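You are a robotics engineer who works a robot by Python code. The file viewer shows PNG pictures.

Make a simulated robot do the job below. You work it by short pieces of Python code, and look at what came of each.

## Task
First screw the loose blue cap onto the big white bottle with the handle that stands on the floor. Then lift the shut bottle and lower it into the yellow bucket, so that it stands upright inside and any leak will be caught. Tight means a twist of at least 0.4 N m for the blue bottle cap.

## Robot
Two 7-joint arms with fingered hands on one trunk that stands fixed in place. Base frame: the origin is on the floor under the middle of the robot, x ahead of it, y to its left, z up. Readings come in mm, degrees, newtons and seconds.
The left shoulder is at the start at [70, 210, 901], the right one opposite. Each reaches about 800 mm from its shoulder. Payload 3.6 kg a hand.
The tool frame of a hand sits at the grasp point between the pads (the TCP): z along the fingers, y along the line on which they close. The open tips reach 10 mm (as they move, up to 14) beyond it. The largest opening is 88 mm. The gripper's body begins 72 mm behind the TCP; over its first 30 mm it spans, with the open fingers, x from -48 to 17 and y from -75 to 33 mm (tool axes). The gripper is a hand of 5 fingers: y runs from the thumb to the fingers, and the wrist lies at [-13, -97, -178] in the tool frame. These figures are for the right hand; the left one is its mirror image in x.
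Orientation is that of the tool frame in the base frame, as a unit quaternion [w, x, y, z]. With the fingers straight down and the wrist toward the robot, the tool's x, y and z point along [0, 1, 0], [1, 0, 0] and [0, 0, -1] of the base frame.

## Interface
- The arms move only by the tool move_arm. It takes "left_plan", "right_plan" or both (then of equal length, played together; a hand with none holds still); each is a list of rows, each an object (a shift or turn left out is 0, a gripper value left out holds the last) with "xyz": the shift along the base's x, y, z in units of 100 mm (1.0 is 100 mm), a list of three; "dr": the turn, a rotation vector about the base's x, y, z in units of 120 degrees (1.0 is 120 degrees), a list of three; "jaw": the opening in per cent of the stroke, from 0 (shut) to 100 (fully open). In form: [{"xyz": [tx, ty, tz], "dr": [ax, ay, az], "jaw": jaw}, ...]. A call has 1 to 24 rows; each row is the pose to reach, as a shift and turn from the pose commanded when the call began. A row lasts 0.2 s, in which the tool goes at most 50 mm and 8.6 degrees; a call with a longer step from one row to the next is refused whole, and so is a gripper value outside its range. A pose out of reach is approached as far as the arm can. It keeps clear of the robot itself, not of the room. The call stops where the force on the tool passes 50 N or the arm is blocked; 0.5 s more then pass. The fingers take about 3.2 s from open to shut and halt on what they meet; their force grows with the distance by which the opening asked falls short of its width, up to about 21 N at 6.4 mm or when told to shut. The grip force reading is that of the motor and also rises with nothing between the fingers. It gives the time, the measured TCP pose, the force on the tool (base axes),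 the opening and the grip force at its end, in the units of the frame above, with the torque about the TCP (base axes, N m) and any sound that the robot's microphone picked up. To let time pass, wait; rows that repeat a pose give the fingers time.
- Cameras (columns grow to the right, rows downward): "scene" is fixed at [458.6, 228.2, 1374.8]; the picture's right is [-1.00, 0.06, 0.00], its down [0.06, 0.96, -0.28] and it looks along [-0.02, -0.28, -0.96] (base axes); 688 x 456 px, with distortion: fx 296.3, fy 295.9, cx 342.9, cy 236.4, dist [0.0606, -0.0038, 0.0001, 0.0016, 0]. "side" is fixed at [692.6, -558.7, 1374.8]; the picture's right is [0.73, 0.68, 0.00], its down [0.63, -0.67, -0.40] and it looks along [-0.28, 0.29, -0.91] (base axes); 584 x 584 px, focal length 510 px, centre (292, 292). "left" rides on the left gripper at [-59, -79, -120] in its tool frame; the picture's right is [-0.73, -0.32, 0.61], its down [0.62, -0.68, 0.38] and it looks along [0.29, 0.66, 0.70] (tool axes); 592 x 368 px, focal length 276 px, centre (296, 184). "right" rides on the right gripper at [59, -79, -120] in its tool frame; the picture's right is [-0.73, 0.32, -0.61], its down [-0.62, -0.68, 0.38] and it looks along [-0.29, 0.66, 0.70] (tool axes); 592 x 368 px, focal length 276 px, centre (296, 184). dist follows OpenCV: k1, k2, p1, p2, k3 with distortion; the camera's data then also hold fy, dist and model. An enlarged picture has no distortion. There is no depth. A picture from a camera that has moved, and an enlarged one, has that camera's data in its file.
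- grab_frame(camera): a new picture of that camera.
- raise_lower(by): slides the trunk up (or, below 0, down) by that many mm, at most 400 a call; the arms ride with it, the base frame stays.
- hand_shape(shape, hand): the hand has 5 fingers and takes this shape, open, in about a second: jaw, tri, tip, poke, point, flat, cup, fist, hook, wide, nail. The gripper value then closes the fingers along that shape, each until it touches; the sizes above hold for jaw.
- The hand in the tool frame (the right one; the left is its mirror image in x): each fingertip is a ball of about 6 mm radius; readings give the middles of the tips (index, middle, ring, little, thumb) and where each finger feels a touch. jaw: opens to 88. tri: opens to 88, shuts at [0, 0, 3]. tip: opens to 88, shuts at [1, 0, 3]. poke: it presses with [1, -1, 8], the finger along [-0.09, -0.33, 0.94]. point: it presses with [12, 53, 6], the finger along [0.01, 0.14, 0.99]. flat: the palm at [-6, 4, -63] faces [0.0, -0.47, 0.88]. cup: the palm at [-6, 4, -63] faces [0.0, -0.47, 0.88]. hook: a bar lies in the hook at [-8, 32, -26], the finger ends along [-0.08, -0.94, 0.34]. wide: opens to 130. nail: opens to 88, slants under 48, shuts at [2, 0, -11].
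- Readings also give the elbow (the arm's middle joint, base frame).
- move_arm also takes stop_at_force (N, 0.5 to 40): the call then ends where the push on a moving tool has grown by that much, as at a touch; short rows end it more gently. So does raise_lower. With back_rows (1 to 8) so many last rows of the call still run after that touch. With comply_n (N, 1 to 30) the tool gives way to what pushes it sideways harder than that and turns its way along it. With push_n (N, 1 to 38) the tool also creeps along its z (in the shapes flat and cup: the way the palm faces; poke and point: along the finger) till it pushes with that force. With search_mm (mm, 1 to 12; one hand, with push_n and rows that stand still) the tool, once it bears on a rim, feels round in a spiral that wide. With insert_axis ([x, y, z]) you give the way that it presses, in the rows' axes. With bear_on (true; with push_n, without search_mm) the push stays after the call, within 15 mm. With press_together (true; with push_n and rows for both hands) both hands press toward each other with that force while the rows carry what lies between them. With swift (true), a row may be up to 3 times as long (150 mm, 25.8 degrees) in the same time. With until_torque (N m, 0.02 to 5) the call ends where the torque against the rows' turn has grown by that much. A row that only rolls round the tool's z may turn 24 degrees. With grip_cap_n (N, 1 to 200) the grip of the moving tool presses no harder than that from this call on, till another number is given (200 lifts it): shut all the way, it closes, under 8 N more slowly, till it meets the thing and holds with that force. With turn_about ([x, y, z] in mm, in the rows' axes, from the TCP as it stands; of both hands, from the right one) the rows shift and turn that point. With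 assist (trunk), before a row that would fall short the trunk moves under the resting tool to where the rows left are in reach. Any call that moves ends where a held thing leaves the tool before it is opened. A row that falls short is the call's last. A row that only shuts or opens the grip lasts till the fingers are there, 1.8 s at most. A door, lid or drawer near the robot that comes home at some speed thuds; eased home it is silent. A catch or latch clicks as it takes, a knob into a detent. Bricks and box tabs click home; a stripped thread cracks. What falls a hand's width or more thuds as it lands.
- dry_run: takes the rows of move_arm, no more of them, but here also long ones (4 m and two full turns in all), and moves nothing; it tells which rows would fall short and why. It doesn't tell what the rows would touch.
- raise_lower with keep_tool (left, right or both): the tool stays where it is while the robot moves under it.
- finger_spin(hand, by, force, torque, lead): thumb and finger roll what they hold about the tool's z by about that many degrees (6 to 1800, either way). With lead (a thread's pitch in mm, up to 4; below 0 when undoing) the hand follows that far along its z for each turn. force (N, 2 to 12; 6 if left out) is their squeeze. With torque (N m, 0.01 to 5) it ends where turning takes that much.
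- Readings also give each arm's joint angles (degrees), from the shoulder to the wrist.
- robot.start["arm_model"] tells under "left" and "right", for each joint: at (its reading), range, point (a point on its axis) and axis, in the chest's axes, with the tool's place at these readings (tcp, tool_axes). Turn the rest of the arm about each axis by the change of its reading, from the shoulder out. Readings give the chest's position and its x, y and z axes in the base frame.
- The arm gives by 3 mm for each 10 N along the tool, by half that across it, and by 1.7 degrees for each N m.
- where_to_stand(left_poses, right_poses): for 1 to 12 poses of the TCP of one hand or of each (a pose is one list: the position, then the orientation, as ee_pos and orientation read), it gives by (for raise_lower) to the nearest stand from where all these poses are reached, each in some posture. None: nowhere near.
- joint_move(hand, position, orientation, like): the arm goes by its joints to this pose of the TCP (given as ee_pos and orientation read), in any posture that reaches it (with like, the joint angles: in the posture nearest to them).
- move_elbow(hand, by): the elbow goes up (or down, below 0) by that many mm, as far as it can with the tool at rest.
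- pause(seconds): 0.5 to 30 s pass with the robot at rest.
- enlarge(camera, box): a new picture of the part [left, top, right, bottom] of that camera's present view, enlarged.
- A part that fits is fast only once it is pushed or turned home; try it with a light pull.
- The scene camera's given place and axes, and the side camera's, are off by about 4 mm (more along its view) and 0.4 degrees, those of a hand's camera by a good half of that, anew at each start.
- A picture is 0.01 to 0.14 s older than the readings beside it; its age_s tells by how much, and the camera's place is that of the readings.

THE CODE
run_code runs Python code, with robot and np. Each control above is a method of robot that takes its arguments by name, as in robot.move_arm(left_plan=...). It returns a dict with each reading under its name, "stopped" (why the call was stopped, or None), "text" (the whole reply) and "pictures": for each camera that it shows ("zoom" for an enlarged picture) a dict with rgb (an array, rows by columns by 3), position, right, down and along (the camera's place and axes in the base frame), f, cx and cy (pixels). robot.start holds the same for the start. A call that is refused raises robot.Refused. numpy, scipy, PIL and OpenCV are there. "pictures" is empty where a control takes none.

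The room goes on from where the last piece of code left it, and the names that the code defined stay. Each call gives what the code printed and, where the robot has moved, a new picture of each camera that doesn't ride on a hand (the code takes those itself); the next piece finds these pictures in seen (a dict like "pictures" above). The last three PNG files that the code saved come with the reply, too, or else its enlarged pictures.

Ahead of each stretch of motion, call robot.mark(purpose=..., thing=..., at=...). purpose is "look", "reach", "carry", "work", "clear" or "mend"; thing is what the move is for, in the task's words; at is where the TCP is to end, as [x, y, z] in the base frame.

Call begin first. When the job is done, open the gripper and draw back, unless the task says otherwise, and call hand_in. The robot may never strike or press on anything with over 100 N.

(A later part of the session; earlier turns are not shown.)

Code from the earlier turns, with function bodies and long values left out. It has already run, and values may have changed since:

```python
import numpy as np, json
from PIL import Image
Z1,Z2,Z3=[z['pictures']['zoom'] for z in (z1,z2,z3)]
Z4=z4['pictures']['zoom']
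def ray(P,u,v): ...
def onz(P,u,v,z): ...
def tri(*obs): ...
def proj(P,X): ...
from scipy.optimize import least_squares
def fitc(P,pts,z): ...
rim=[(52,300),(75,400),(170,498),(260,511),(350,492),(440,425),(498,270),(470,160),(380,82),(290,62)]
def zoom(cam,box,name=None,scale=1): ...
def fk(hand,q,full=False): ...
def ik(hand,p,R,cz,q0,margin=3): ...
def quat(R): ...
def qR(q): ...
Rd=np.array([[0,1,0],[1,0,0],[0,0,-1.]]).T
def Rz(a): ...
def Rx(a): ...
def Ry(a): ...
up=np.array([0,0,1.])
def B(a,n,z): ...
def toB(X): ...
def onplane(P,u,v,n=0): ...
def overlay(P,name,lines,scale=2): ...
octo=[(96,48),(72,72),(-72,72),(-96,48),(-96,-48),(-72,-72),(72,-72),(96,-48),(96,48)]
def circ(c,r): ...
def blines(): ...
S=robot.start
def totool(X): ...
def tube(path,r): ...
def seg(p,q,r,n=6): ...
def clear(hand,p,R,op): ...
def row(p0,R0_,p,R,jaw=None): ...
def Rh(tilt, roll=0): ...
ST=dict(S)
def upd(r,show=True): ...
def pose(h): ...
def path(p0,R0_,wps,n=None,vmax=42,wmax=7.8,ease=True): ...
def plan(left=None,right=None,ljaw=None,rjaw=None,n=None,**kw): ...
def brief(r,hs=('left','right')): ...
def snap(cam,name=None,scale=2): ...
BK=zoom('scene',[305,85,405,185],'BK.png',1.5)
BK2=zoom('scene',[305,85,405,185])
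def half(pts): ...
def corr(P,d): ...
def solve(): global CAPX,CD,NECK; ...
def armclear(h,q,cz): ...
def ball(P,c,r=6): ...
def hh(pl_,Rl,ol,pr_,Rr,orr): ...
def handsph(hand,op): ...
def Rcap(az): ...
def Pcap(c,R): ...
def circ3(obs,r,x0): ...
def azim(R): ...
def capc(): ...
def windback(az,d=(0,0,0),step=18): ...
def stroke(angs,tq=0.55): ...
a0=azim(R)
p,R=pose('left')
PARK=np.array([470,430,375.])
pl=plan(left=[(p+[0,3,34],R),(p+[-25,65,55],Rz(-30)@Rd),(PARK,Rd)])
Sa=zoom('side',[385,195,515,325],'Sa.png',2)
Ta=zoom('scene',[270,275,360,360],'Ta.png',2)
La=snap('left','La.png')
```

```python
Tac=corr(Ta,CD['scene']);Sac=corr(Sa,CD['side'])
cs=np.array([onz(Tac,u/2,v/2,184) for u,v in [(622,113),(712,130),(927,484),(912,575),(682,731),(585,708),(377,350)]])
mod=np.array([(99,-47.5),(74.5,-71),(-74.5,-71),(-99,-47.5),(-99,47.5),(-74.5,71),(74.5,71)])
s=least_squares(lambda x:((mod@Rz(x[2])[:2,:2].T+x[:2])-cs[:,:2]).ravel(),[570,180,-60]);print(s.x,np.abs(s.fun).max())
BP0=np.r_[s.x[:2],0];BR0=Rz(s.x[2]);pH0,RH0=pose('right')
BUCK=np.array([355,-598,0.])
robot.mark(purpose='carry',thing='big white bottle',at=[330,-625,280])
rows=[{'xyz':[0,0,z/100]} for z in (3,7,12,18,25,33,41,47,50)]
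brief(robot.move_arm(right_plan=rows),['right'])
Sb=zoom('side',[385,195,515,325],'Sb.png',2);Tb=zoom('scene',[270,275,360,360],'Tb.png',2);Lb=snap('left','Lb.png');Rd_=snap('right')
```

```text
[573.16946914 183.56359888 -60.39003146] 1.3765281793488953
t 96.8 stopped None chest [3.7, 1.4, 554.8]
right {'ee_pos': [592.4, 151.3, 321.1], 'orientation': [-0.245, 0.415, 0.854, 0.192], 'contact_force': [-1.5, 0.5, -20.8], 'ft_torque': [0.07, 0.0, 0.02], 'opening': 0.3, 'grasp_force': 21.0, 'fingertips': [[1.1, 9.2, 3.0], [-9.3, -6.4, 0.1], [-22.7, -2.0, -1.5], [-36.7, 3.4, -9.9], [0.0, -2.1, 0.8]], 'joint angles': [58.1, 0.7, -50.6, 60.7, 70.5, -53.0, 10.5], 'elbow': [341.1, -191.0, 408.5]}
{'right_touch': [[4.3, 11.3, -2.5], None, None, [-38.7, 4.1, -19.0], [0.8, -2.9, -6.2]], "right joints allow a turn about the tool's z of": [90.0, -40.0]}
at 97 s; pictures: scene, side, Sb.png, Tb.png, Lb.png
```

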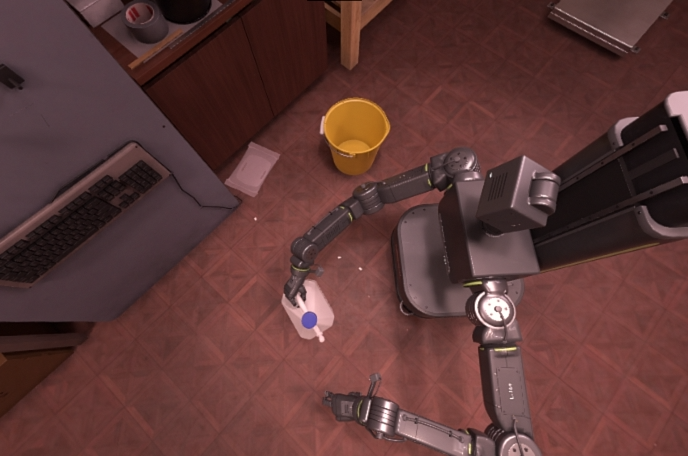

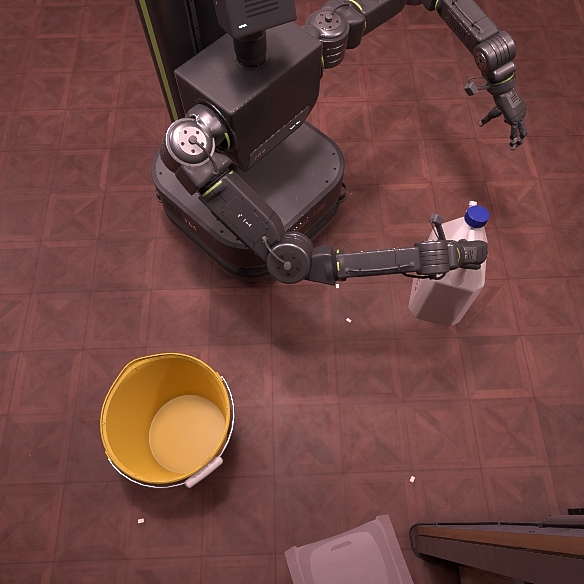

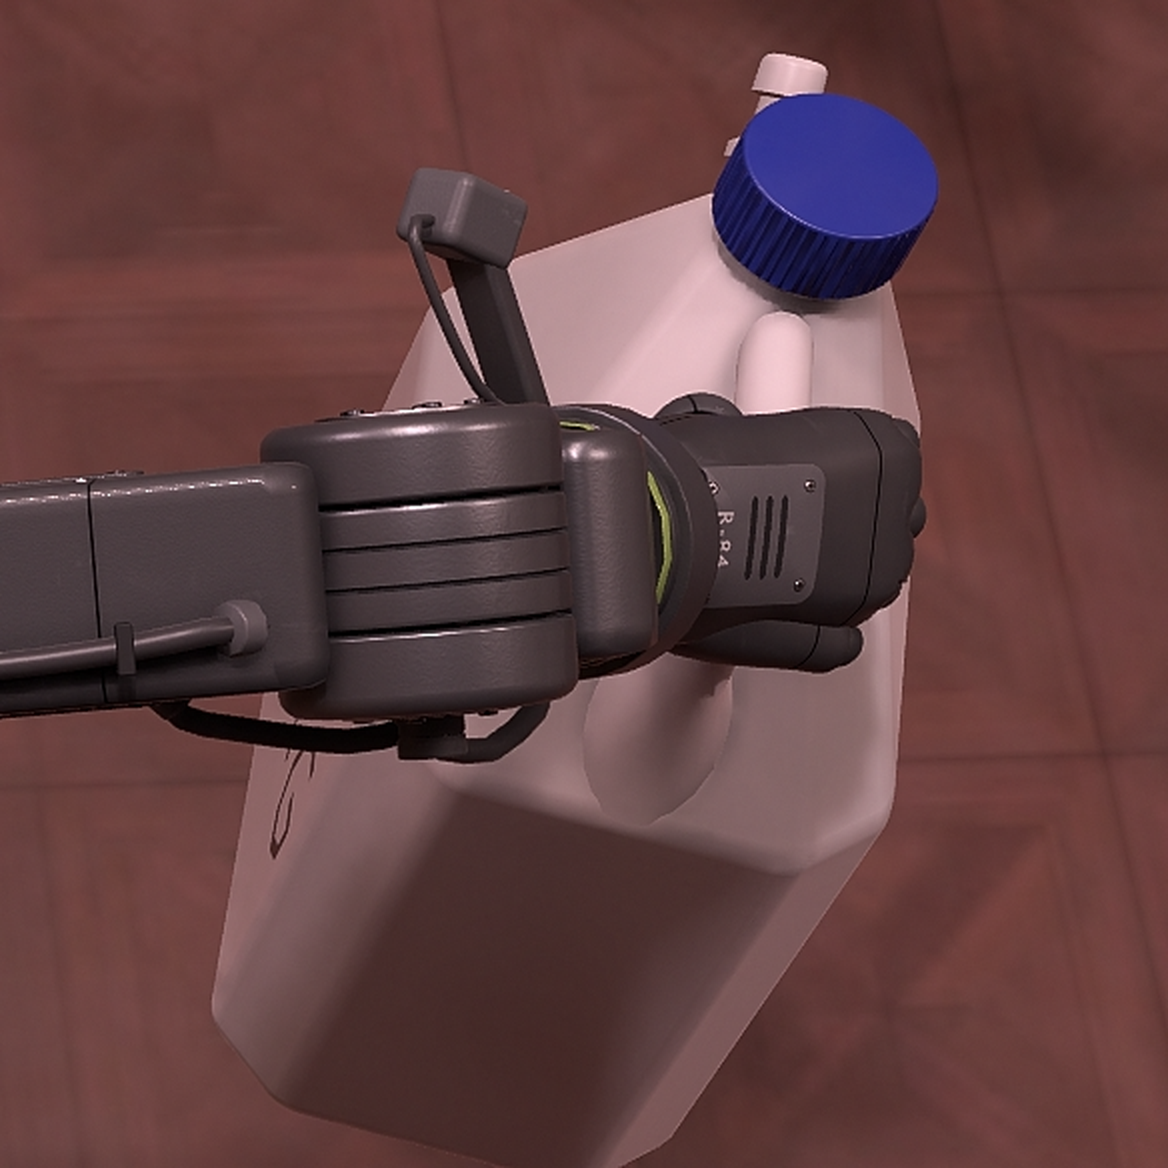

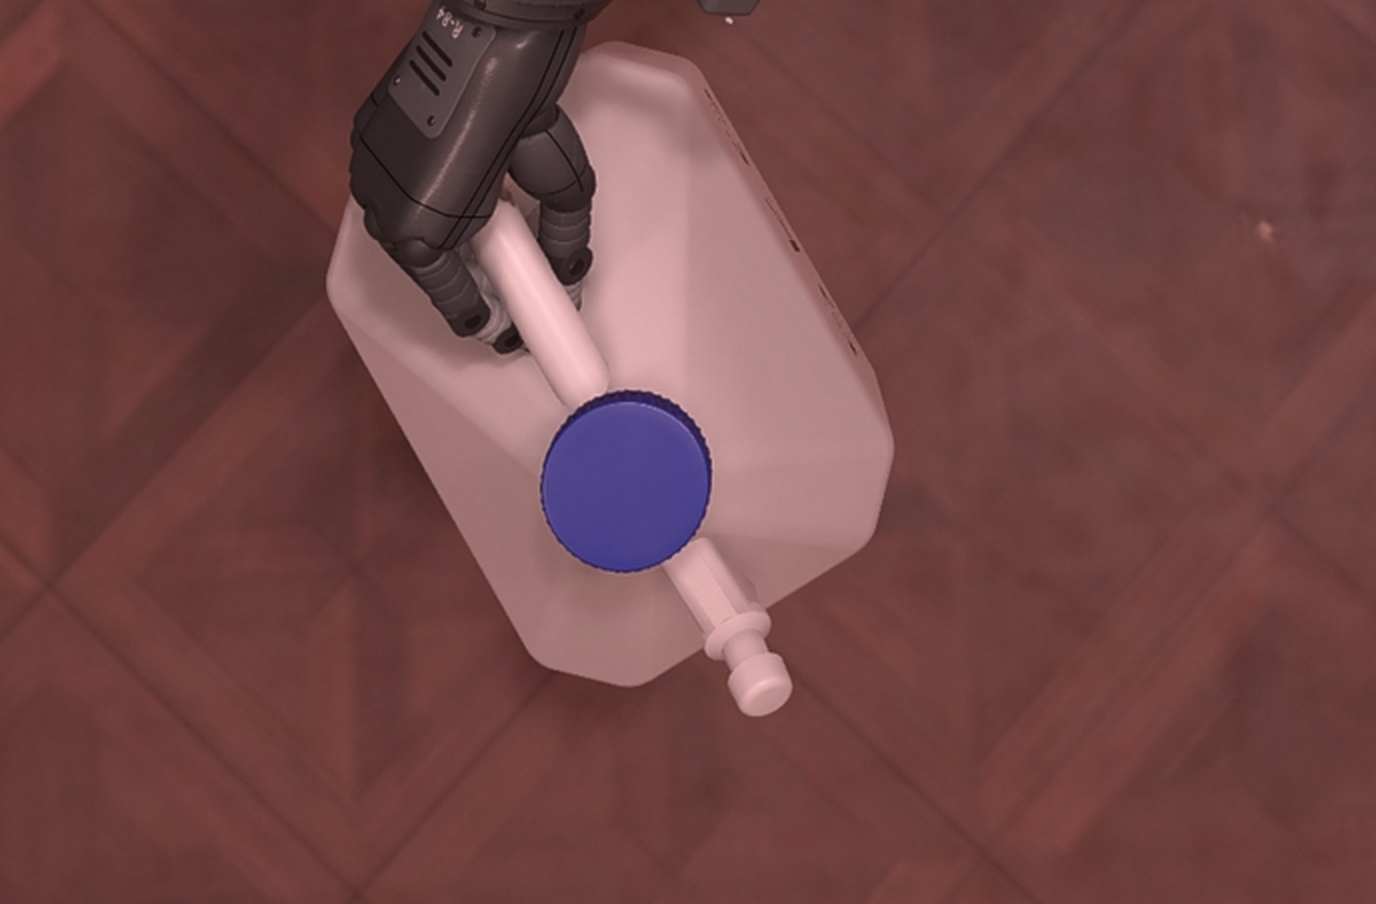

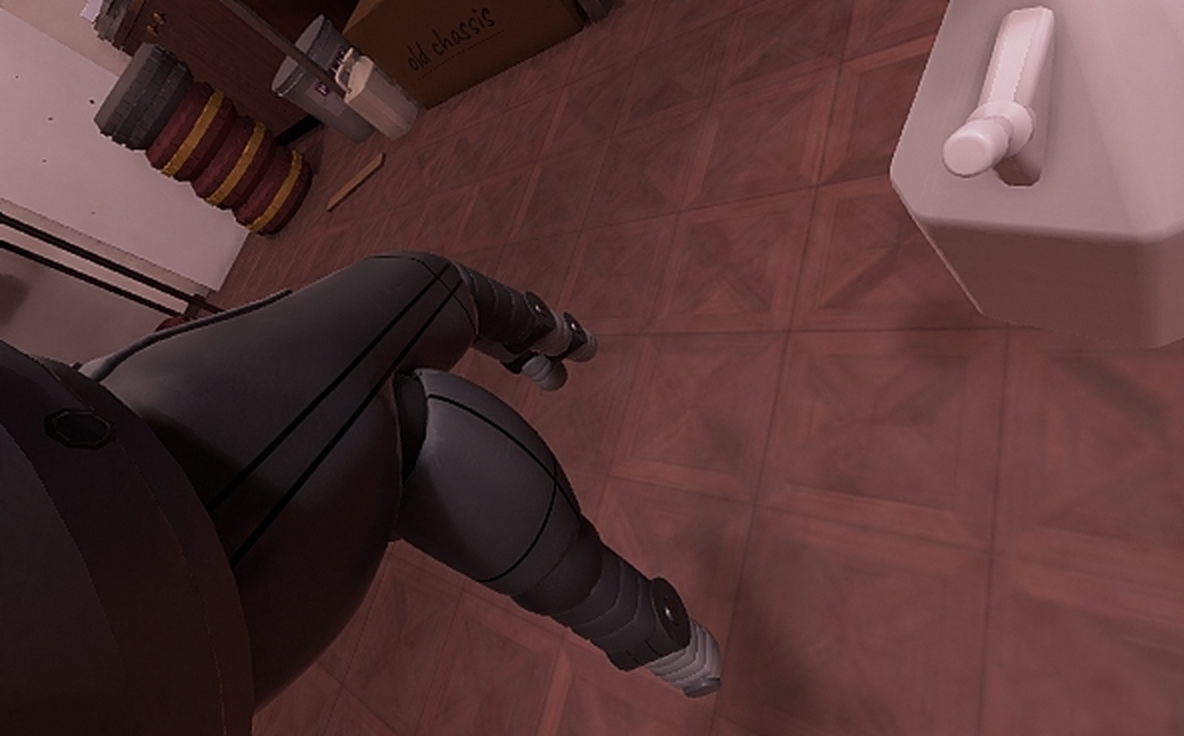

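```python
def fitpose(obs,x0):
    def f(x):
        R=Rz(x[3])@Ry(x[4])@Rx(x[5]);out=[]
        for P,(u,v),m in obs:
            o,d=ray(P,u/2,v/2);X=R@np.array(m,float)+x[:3]-o;out+=list(X-d*(X@d))
        return out
    s=least_squares(f,x0);return s.x,Rz(s.x[3])@Ry(s.x[4])@Rx(s.x[5]),np.linalg.norm(s.fun.reshape(-1,3),axis=1).round(1)
Tbc=corr(Tb,CD['scene']);Sbc=corr(Sb,CD['side']);Lbc=corr(Lb,CD['left']);Lac=corr(La,CD['left'])
CT=(-20.8,0,324.5);SP=(-104,0,277)
x,Rm,e=fitpose([(Tac,(642,461),CT),(Sac,(772,257),CT),(Tac,(793,686),SP),(Sac,(741,97),SP),(Lac,(989,200),SP),(Sac,(738,903),(98,47,182)),(Sac,(280,1054),(94,-45,1)),(Sac,(572,1115),(94,46,1)),(Lac,(958,387),(-95,46,1)),(Lac,(1122,427),(-95,-46,1)),(Lac,(915,278),(-98,47,182)),(Lac,(1146,307),(-98,-47,182))],[573,183,0,-60,0,0]);print(x.round(1),e)
x,Rm,e=fitpose([(Tbc,(625,486),CT),(Sbc,(840,166),CT),(Tbc,(764,692),SP),(Lbc,(966,155),SP),(Sbc,(795,873),(98,47,182)),(Sbc,(278,1102),(94,-45,1)),(Lbc,(982,315),(-95,46,1)),(Lbc,(1145,349),(-95,-46,1)),(Lbc,(915,217),(-98,47,182)),(Lbc,(1155,241),(-98,-47,182))],[573,183,40,-60,0,0]);print(x.round(1),e)
BP1,BR1=x[:3],Rm;pH1,RH1=pose('right')
print('bottom corners z',[(BR1@np.array([a,n,0])+BP1).round(0)[2] for a,n in octo])
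print('TCP in bottle',BR0.T@(pH0-BP0),BR1.T@(pH1-BP1))
BKc=corr(BK2,CD['scene']);Z3c=corr(Z3,CD['side']);Z4c=corr(Z4,CD['scene'])
rimS2=[(200,185),(230,103),(290,64),(350,56),(215,250),(300,300),(360,307)]
for z in (255,260,265): print(z,fitc(Z3c,rim,z),fitc(Z4c,rimS2,z))
print('floor',fitc(Z3c,[(220,345),(260,252),(360,205),(440,235),(480,295),(250,432),(330,476)],5),fitc(Z4c,[(250,350),(280,390),(335,406),(390,392),(420,360)],0))
for z in (240,245,250): print(fitc(Z3c,[(72,305),(85,385),(130,455),(180,487),(300,80),(375,93),(440,140)],z),fitc(corr(BK,CD['scene']),[(u/1.5,v/1.5) for u,v in [(318,240),(360,168),(436,121),(520,107),(635,136),(700,195),(730,250)]],z))
Image.fromarray(BK2['rgb']).resize((1376,904),Image.LANCZOS).save('BK2.png')
```

```text
[ 5.741e+02  1.828e+02  3.000e+00 -5.970e+01 -4.000e-01  1.000e-01] [1.3 2.  1.7 1.3 3.5 2.  2.  2.5 3.  3.  1.3 2.4]
[594.2 139.1  48.2 -62.4 -10.2  -1. ] [1.6 1.9 0.8 4.2 0.9 2.6 1.5 0.6 2.8 3. ]
bottom corners z [np.float64(64.0), np.float64(60.0), np.float64(34.0), np.float64(30.0), np.float64(32.0), np.float64(37.0), np.float64(62.0), np.float64(66.0), np.float64(64.0)]
TCP in bottle [ 38.74155618   1.25210787 271.2       ] [ 36.69619934  -0.70130652 270.72741635]
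255 (array([ 353.4, -600.2,  139.8]), np.float64(1.43)) (array([ 350.7, -607. ,  141.5]), np.float64(4.94))
260 (array([ 355. , -600. ,  139.1]), np.float64(1.42)) (array([ 351.2, -603.3,  140.9]), np.float64(4.92))
265 (array([ 356.5, -599.8,  138.5]), np.float64(1.42)) (array([ 351.7, -599.6,  140.2]), np.float64(4.9))
floor (array([ 353.9, -599.6,  100. ]), np.float64(1.13)) (array([ 348.8, -603.5,  104.2]), np.float64(1.14))
(array([ 353.9, -600.5,  133.3]), np.float64(0.7)) (array([ 346.3, -606.4,  137.2]), np.float64(1.22))
(array([ 355.4, -600.3,  132.7]), np.float64(0.69)) (array([ 346.8, -602.7,  136.6]), np.float64(1.22))
(array([ 356.9, -600.2,  132.1]), np.float64(0.69)) (array([ 347.3, -599.1,  136. ]), np.float64(1.21))
at 97 s; pictures: BK2.png
```

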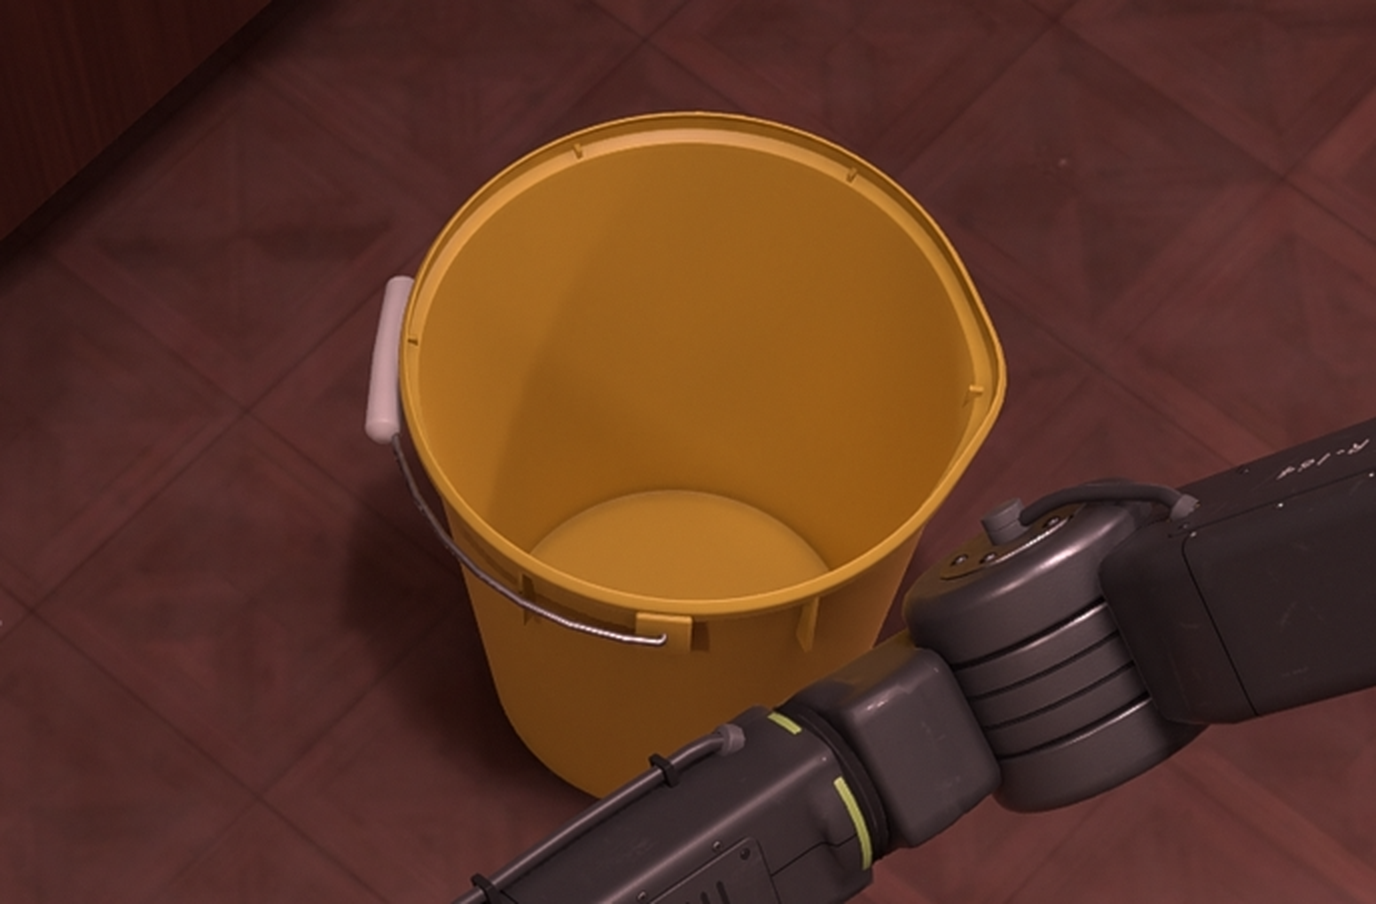

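```python
BUCK=np.array([353.5,-600,0.])
off=pH1-BP1;print(off)
for cz in (555,680,760):
    for yaw in (-55,-70,-85):
        q=np.array(ST['right_joint angles']);out=[]
        pe=BUCK+Rz(yaw)@off+[0,0,318];ps=pH1+[0,0,cz-555]
        for t in (0.25,.5,.75,1):
            p=ps*(1-t)+pe*t;p[2]=ps[2]+(pe[2]-ps[2])*min(1,t/.6)
            q,e=ik('right',p,Rz(yaw*t)@RH1,cz,q)
            if t in (.5,1): out.append((q.round(0).tolist(),round(float(e),1)))
        for dz in (150,310):
            q,e=ik('right',pe-[0,0,dz],Rz(yaw)@RH1,cz,q)
        out.append((q.round(0).tolist(),round(float(e),1)))
        print(cz,yaw,out)
Sc0=corr(S['pictures']['scene'],CD['scene']);print('panel foot',onz(Sc0,240,203,0),onz(Sc0,112,320,0),'cabinet foot',onz(Sc0,215,170,0),onz(Sc0,327,70,0))
```

```text
[ -1.84788008  12.17278899 272.92644685]
555 -55 [([48.0, 60.0, -13.0, 117.0, 88.0, -78.0, 45.0], 0.0), ([-63.0, 74.0, 102.0, 83.0, 111.0, -78.0, 10.0], 15.7), ([-45.0, 60.0, 47.0, 79.0, 120.0, -52.0, -23.0], 0.0)]
555 -70 [([47.0, 61.0, -12.0, 122.0, 82.0, -78.0, 54.0], 0.0), ([-62.0, 73.0, 104.0, 90.0, 98.0, -78.0, 27.0], 0.0), ([-46.0, 52.0, 51.0, 91.0, 100.0, -42.0, 1.0], 0.0)]
555 -85 [([48.0, 63.0, -14.0, 126.0, 76.0, -78.0, 64.0], 0.0), ([-56.0, 70.0, 100.0, 100.0, 83.0, -78.0, 46.0], 0.0), ([-48.0, 49.0, 51.0, 101.0, 73.0, -35.0, 33.0], 0.0)]
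680 -55 [([23.0, 58.0, -4.0, 122.0, 80.0, -68.0, 37.0], 0.0), ([-36.0, 64.0, 72.0, 86.0, 103.0, -78.0, 3.0], 0.0), ([-13.0, 44.0, 38.0, 59.0, 98.0, -64.0, -38.0], 0.0)]
680 -70 [([21.0, 54.0, -0.0, 126.0, 71.0, -72.0, 46.0], 0.0), ([-27.0, 57.0, 71.0, 98.0, 84.0, -78.0, 20.0], 0.0), ([-15.0, 33.0, 47.0, 73.0, 82.0, -56.0, -21.0], 0.0)]
680 -85 [([20.0, 50.0, 2.0, 130.0, 62.0, -77.0, 54.0], 0.0), ([-24.0, 53.0, 70.0, 107.0, 68.0, -78.0, 38.0], 0.0), ([-18.0, 27.0, 47.0, 83.0, 67.0, -45.0, 0.0], 0.0)]
760 -55 [([12.0, 57.0, -5.0, 121.0, 77.0, -59.0, 32.0], 0.0), ([-24.0, 55.0, 61.0, 86.0, 95.0, -78.0, -4.0], 0.0), ([6.0, 42.0, 40.0, 29.0, 90.0, -67.0, -60.0], 0.0)]
760 -70 [([9.0, 52.0, -0.0, 125.0, 66.0, -63.0, 41.0], 0.0), ([-18.0, 46.0, 63.0, 97.0, 76.0, -78.0, 12.0], 0.0), ([-2.0, 30.0, 51.0, 52.0, 78.0, -58.0, -41.0], 0.0)]
760 -85 [([7.0, 47.0, 2.0, 129.0, 56.0, -68.0, 48.0], 0.0), ([-16.0, 40.0, 63.0, 107.0, 61.0, -76.0, 28.0], 0.0), ([-6.0, 22.0, 52.0, 66.0, 69.0, -45.0, -23.0], 0.0)]
panel foot [ 929.06608497 -377.98083371    0.        ] [1448.00450687  142.04869063    0.        ] cabinet foot [1060.35520614 -566.89149826    0.        ] [  460.76331376 -1165.05209139     0.        ]
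at 97 s; pictures: none, as the robot has not moved
```

```python
YAW=-75
robot.mark(purpose='carry',thing='big white bottle',at=(BUCK+Rz(-62.4+YAW)@np.array([37,0,277])).tolist())
brief(robot.raise_lower(by=185),['right'])
ps,Rs=pose('right');pe=BUCK+Rz(YAW)@off+[0,0,312]
ctrl=np.array([625,-265.]);tt=np.linspace(0,1,400)
cur=((1-tt)**2)[:,None]*ps[:2]+(2*tt*(1-tt))[:,None]*ctrl+(tt**2)[:,None]*pe[:2]
sl=np.r_[0,np.cumsum(np.linalg.norm(np.diff(cur,axis=0),axis=1))];print(sl[-1])
w=np.convolve(np.ones(20),np.ones(5));s_=np.cumsum(w)/w.sum()
rows=[]
for t in s_:
    u=min(1,t/.55);z=ps[2]+(pe[2]-ps[2])*np.sin(u*np.pi/2)
    p=np.array([np.interp(t*sl[-1],sl,cur[:,0]),np.interp(t*sl[-1],sl,cur[:,1]),z])
    rows.append(row(ps,Rs,p,Rz(YAW*t)@Rs))
print(robot.dry_run(right_plan=rows)['text'])
Re=snap('right')
Image.fromarray(np.dstack([Rd_['rgb'][...,1],Re['rgb'][...,1],Re['rgb'][...,1]])).resize((1184,736)).save('diff.png')
```

```text
t 99.6 stopped None chest [3.8, 3.2, 740.0]
right {'ee_pos': [594.0, 151.9, 506.0], 'orientation': [-0.245, 0.415, 0.854, 0.192], 'contact_force': [-0.7, 0.7, -21.7], 'ft_torque': [0.08, -0.02, 0.01], 'opening': 0.3, 'grasp_force': 20.8, 'fingertips': [[1.1, 9.2, 3.0], [-9.3, -6.4, 0.1], [-22.7, -2.0, -1.5], [-36.7, 3.4, -9.9], [0.0, -2.1, 0.8]], 'joint angles': [58.0, 0.7, -50.4, 60.9, 70.2, -53.2, 10.6], 'elbow': [340.1, -192.3, 594.5]}
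{'right_touch': [[3.8, 10.5, -3.0], None, None, [-38.7, 3.9, -18.8], [-0.4, -2.8, -6.8]]}
800.6168932909218
every row is in reach
right fingertips at the last pose, as now bent (base frame): [[373.0, -599.0, 587.0], [355.0, -598.0, 581.0], [351.0, -611.0, 574.0], [345.0, -626.0, 574.0], [363.0, -594.0, 586.0]]
at 100 s; pictures: scene, side, diff.png
```

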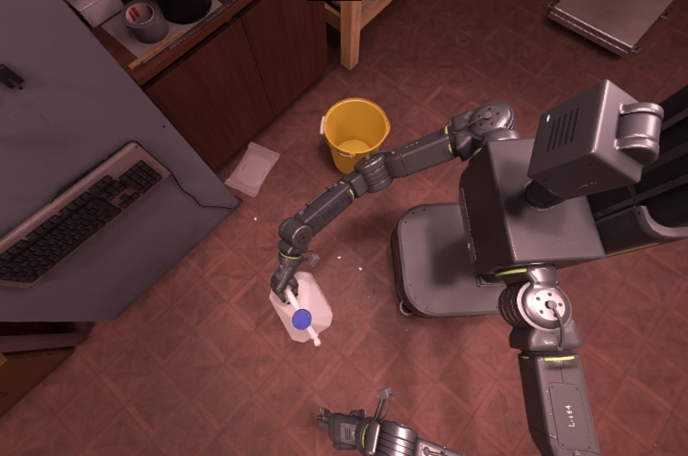

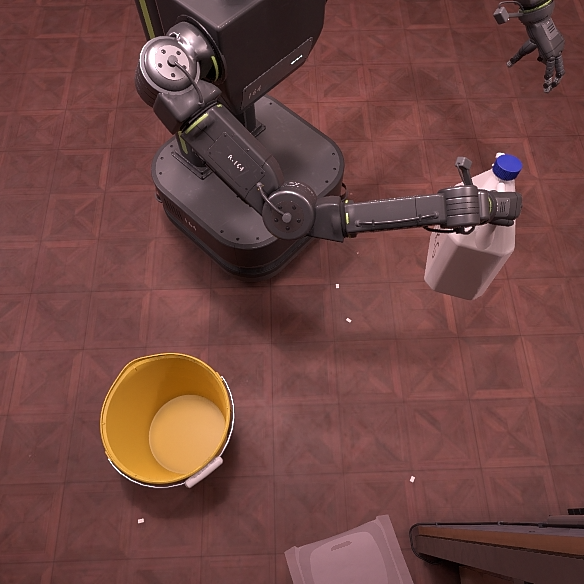

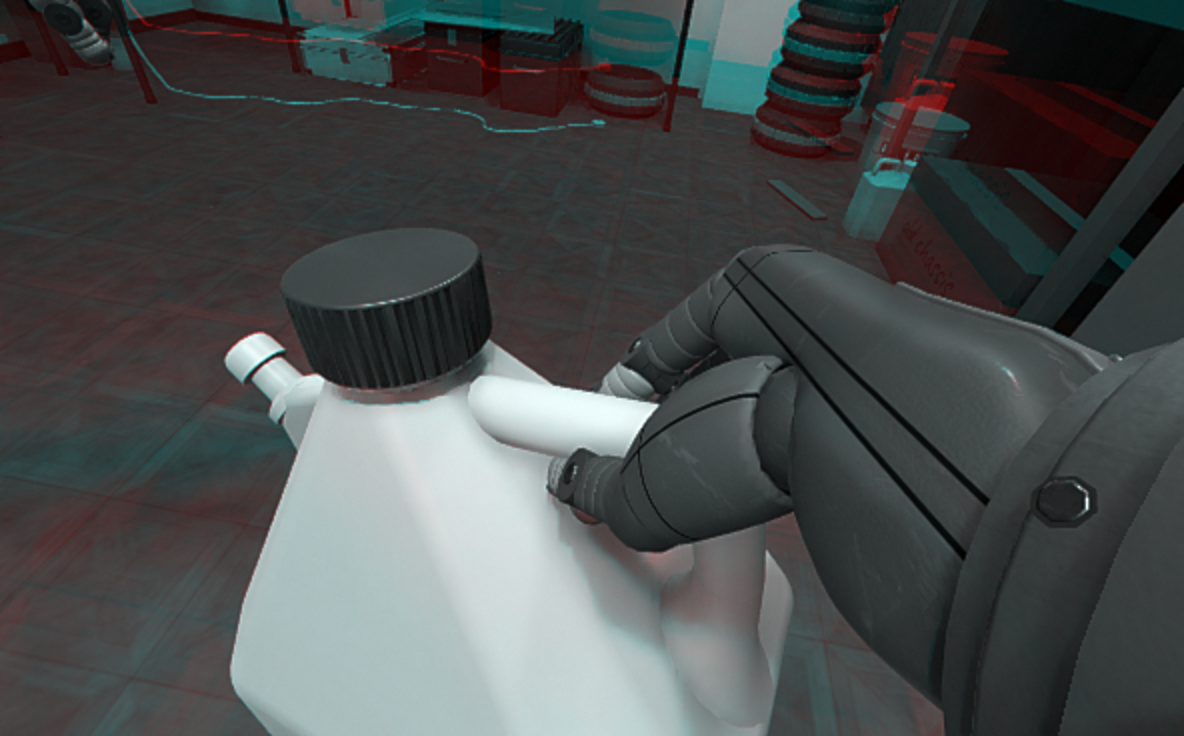

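```python
brief(robot.move_arm(right_plan=rows),['right'])
Sd=zoom('side',[20,310,260,550],'Sd.png',2);Td=zoom('scene',[290,30,430,185],'Td.png',2);Rf=snap('right')
Image.fromarray(np.dstack([Rd_['rgb'][...,1],Rf['rgb'][...,1],Rf['rgb'][...,1]])).resize((1184,736)).save('diff.png')
```

```text
t 105.6 stopped None chest [0.8, -2.1, 740.3]
right {'ee_pos': [364.7, -597.0, 586.7], 'orientation': [-0.077, 0.849, 0.426, 0.302], 'contact_force': [-0.7, 0.2, -20.8], 'ft_torque': [0.0, -0.03, -0.01], 'opening': 0.3, 'grasp_force': 20.9, 'fingertips': [[1.8, 10.2, 3.3], [-9.3, -6.4, 0.1], [-22.7, -2.0, -1.5], [-36.7, 3.4, -9.9], [0.2, -0.7, 0.3]], 'joint angles': [63.8, 120.7, -83.9, 101.2, 138.7, -21.1, -1.1], 'elbow': [-44.6, -490.0, 801.3]}
{'right_touch': [[3.8, 10.2, -3.3], None, None, [-38.9, 5.4, -22.1], [0.0, -2.7, -6.6]], "right joints allow a turn about the tool's z of": [130.0, -80.0]}
at 106 s; pictures: scene, side, Sd.png, Td.png, diff.png
```

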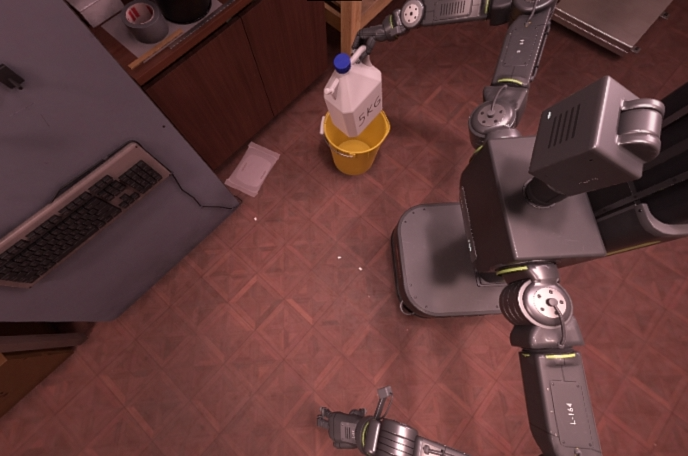

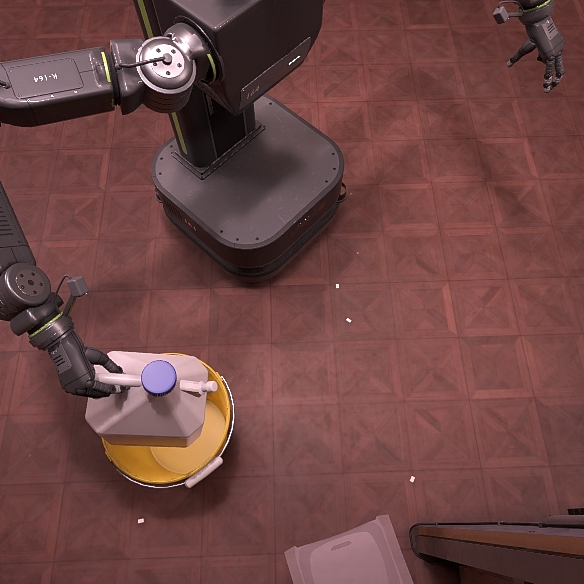

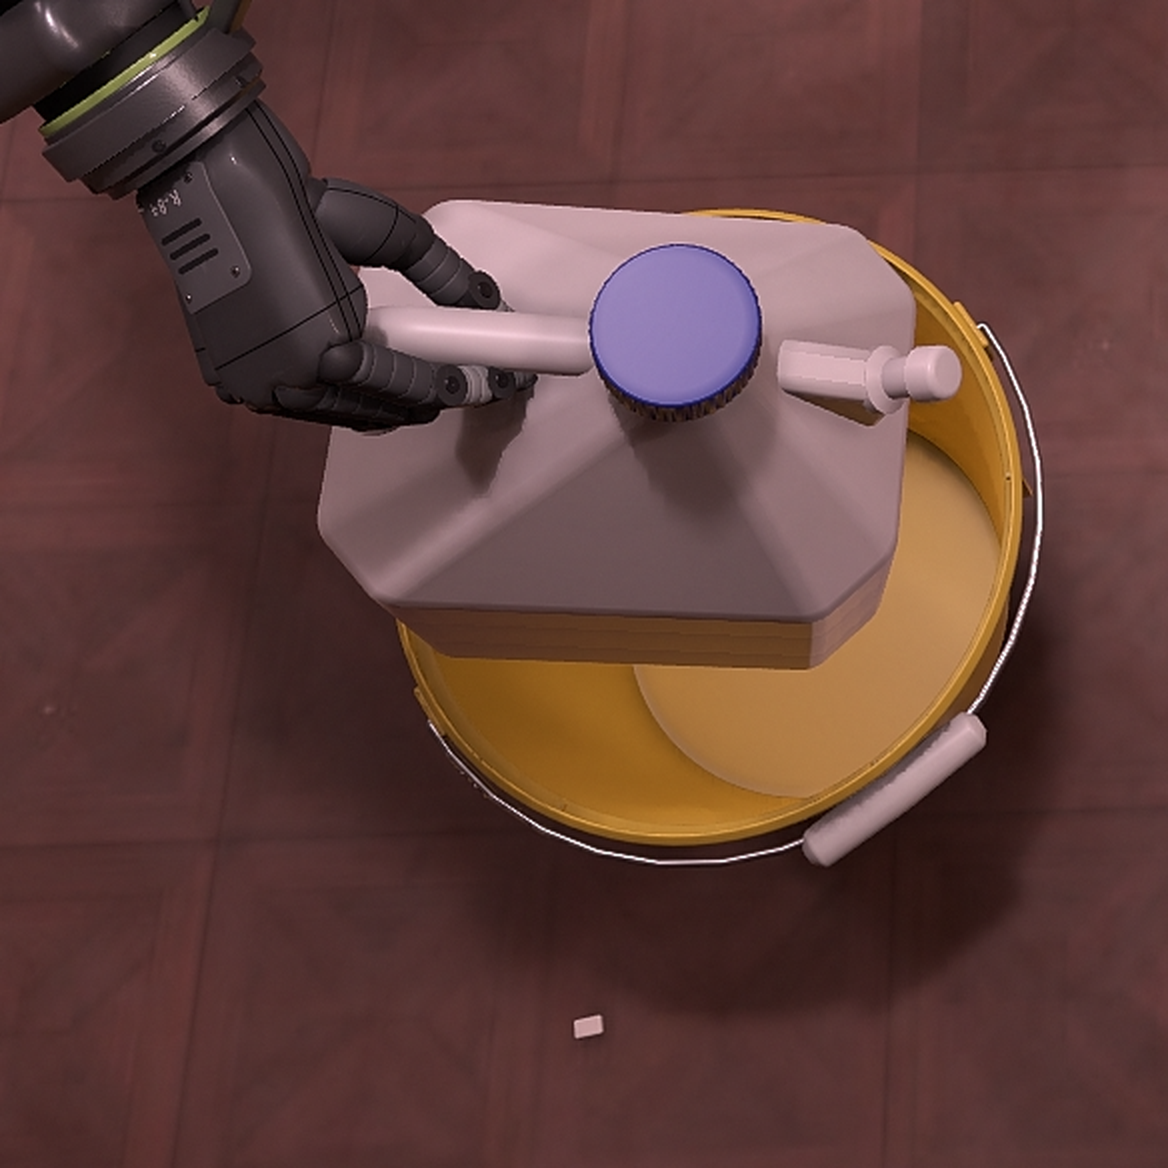

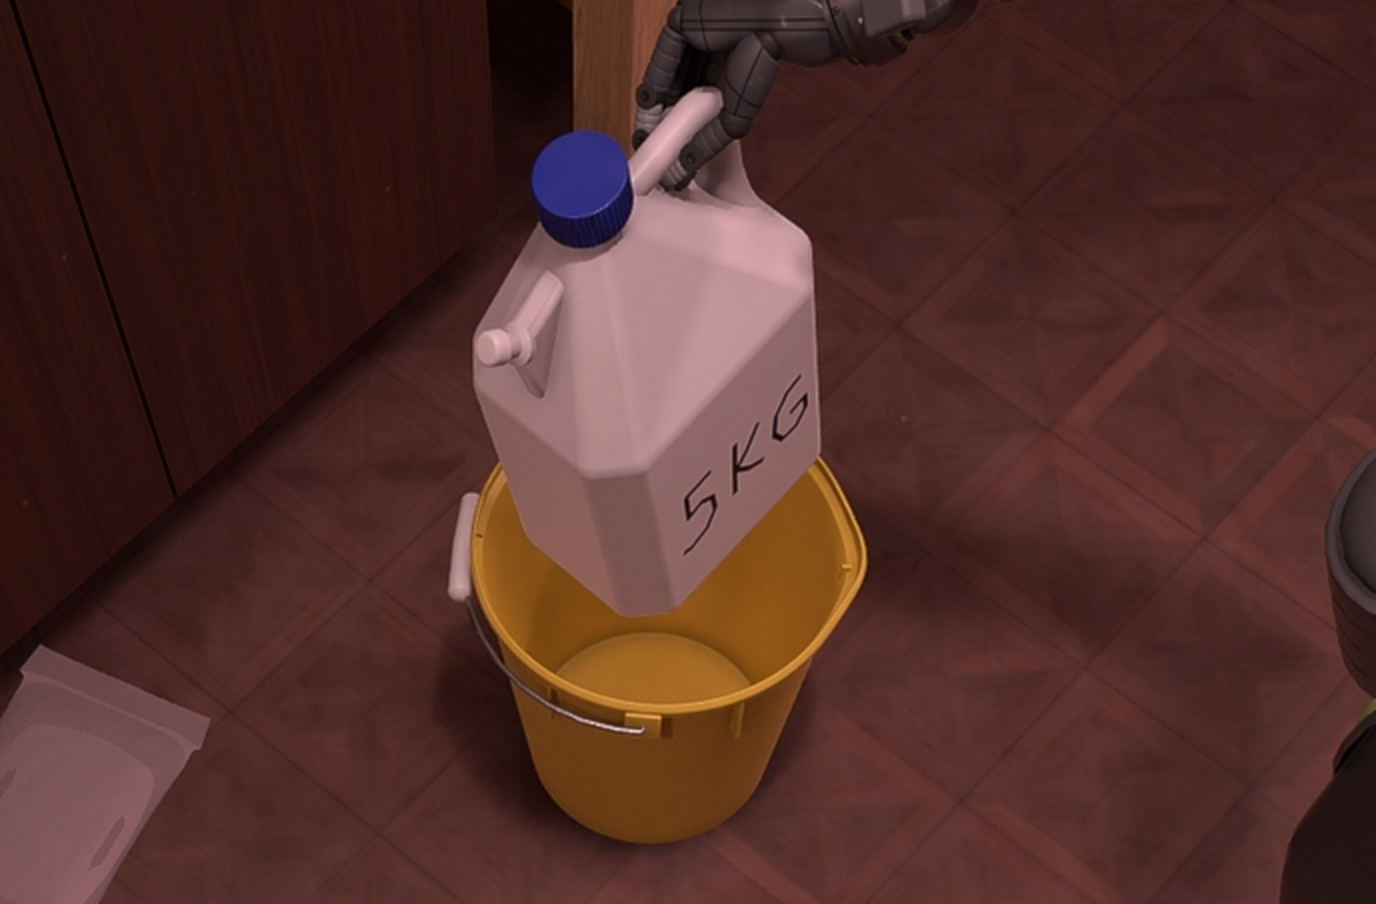

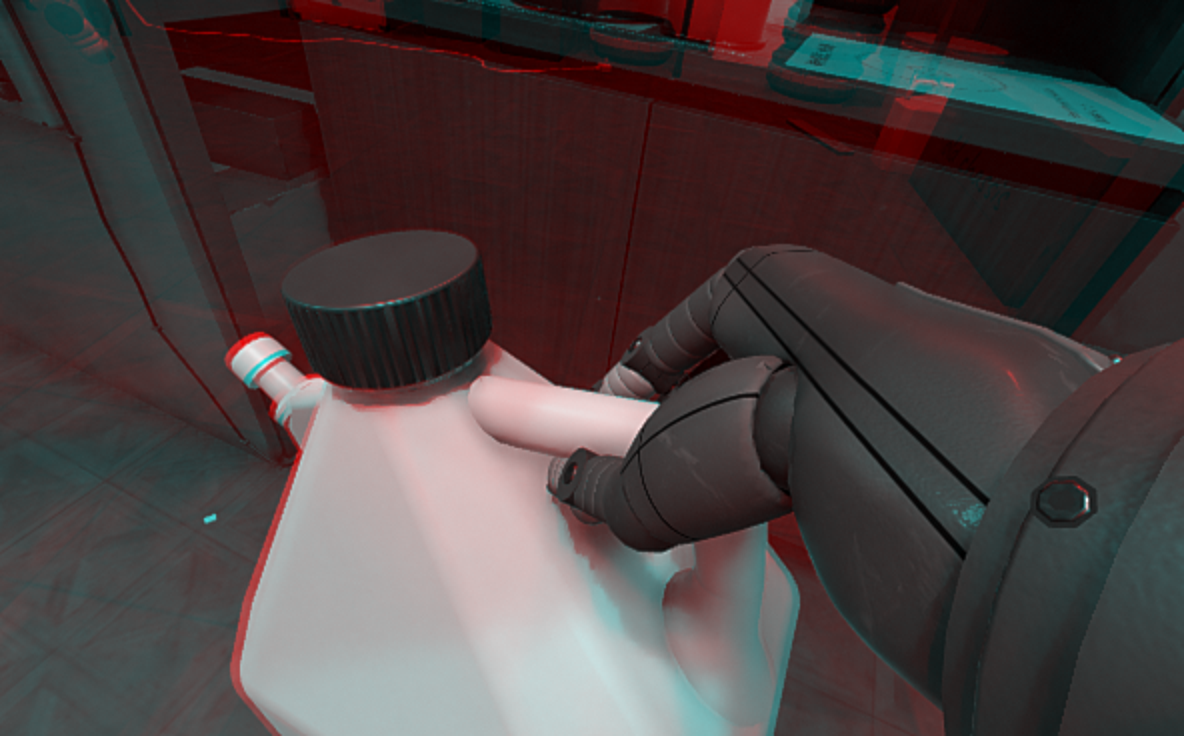

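```python
Sdc=corr(Sd,CD['side']);Tdc=corr(Td,CD['scene'])
obs=[(Sdc,(675,325),CT),(Tdc,(581,174),CT),(Sdc,(812,668),(-71,70,1)),(Sdc,(447,657),(71,70,1)),(Sdc,(875,615),(-95,46,1)),(Sdc,(815,620),(-74,71.5,181)),(Sdc,(380,603),(74,71.5,181)),(Sdc,(893,553),(-98,47,182)),(Sdc,(455,199),(74.5,-71,184)),(Sdc,(850,226),(-74.5,-71,184)),
 (Tdc,(622,616),(-95,-46,1)),(Tdc,(674,612),(-71,-70,1)),(Tdc,(820,455),(71,-70,1)),(Tdc,(526,536),(-95,46,1)),(Tdc,(585,474),(-98,-47,182)),(Tdc,(645,471),(-74,-71,182)),(Tdc,(811,291),(74,-71,182))]
x,Rm,e=fitpose(obs,[353,-600,312,-137,-10,0]);print(x.round(1),e)
BP2,BR2=x[:3],Rm;pH2,RH2=pose('right');print('TCP in bottle',BR2.T@(pH2-BP2))
notch=[tri((Z3c,*a),(BKc,b[0]/2,b[1]/2)) for a,b in [((64,304),(852,174)),((175,485),(578,151)),((170,112),(976,390)),((393,453),(413,342))]]
print(notch)
inner=half([(418,370),(440,270),(500,200),(590,156),(695,142),(800,160),(890,222),(945,300)])
rimo=half([(399,355),(430,250),(500,175),(590,127),(695,111),(810,132),(900,190),(440,495),(520,570),(690,614),(830,585)])
for z in (240,250,260,265): print(z,fitc(BKc,inner,z),fitc(BKc,rimo,z))
print(fitc(BKc,half([(535,552),(590,505),(670,490),(760,508),(828,568)]),5),fitc(Tdc,half([(535,770),(570,817),(645,843),(720,822),(760,780)]),0))
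```

```text
[ 347.7 -609.7  323.  -136.9  -11.8   -0.9] [4.1 3.5 3.7 1.2 4.  1.4 2.2 1.1 7.8 2.3 1.5 1.4 7.5 3.5 3.4 3.8 2.5]
TCP in bottle [ 33.49710573  -1.70152118 262.41447829]
[(array([ 266.4, -703.6,  257.3]), [3.4, 3.4]), (array([ 399.9, -724.6,  257.6]), [3.5, 3.5]), (array([ 217.8, -578.8,  254.9]), [3.4, 3.4]), (array([ 483.7, -621.8,  255.7]), [1.4, 1.4])]
240 (array([ 350. , -613.2,  132. ]), np.float64(1.28)) (array([ 347.3, -618.3,  143.3]), np.float64(1.92))
250 (array([ 351. , -605.8,  130.8]), np.float64(1.27)) (array([ 348.3, -610.9,  142.1]), np.float64(1.9))
260 (array([ 351.9, -598.4,  129.6]), np.float64(1.26)) (array([ 349.3, -603.4,  140.8]), np.float64(1.88))
265 (array([ 352.4, -594.7,  129.1]), np.float64(1.25)) (array([ 349.8, -599.7,  140.2]), np.float64(1.88))
(array([ 346.9, -606.3,   99.1]), np.float64(1.45)) (array([ 349. , -605.6,  105.4]), np.float64(0.8))
at 106 s; pictures: none, as the robot has not moved
```

```python
BUCK=np.array([351.5,-603,0.]);a2=Rz(-137)@np.array([1,0,0.]);n2=Rz(-137)@np.array([0,1,0.])
p,R=pose('right');print((p-BUCK)@a2,(p-BUCK)@n2)
def Q(A,N,z): return BUCK+A*a2+N*n2+z*up
robot.mark(purpose='carry',thing='big white bottle',at=Q(37,0,280).tolist())
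w=np.convolve(np.ones(9),np.ones(4));s_=np.cumsum(w)/w.sum();pe=Q(-6,3.5,405)
rows=[row(p,R,np.r_[p[:2]+(pe[:2]-p[:2])*t**2,p[2]+(pe[2]-p[2])*t],R) for t in s_]
print(robot.dry_run(right_plan=rows+[row(p,R,Q(37,0,345),R),row(p,R,Q(37,0,272),R)])['text'])
brief(robot.move_arm(right_plan=rows),['right'])
Se=zoom('side',[60,320,250,510],'Se.png',2);Te=zoom('scene',[300,60,420,185],'Te.png',2);Rg=snap('right','Rg.png')
```

```text
-13.745859021748036 4.61425614310995
every row is in reach
right fingertips at the last pose, as now bent (base frame): [[333.0, -631.0, 272.0], [315.0, -629.0, 266.0], [311.0, -642.0, 259.0], [305.0, -657.0, 260.0], [323.0, -626.0, 272.0]]
t 108.4 stopped None chest [1.4, -2.5, 739.6]
right {'ee_pos': [357.6, -598.5, 405.0], 'orientation': [-0.078, 0.85, 0.425, 0.302], 'contact_force': [-0.3, -0.2, -21.2], 'ft_torque': [0.04, -0.07, 0.0], 'opening': 0.3, 'grasp_force': 21.1, 'fingertips': [[1.8, 10.2, 3.3], [-9.3, -6.4, 0.1], [-22.7, -2.0, -1.5], [-36.7, 3.4, -9.9], [0.2, -0.7, 0.3]], 'joint angles': [113.1, 116.0, -139.2, 87.6, 142.6, -15.7, -26.7], 'elbow': [-28.3, -495.0, 672.9]}
{'right_touch': [[3.6, 10.8, -3.6], None, None, [-39.1, 5.2, -21.9], [-0.6, -2.7, -6.6]], "right joints allow a turn about the tool's z of": [10.0, -60.0]}
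at 108 s; pictures: scene, side, Se.png, Te.png, Rg.png
```

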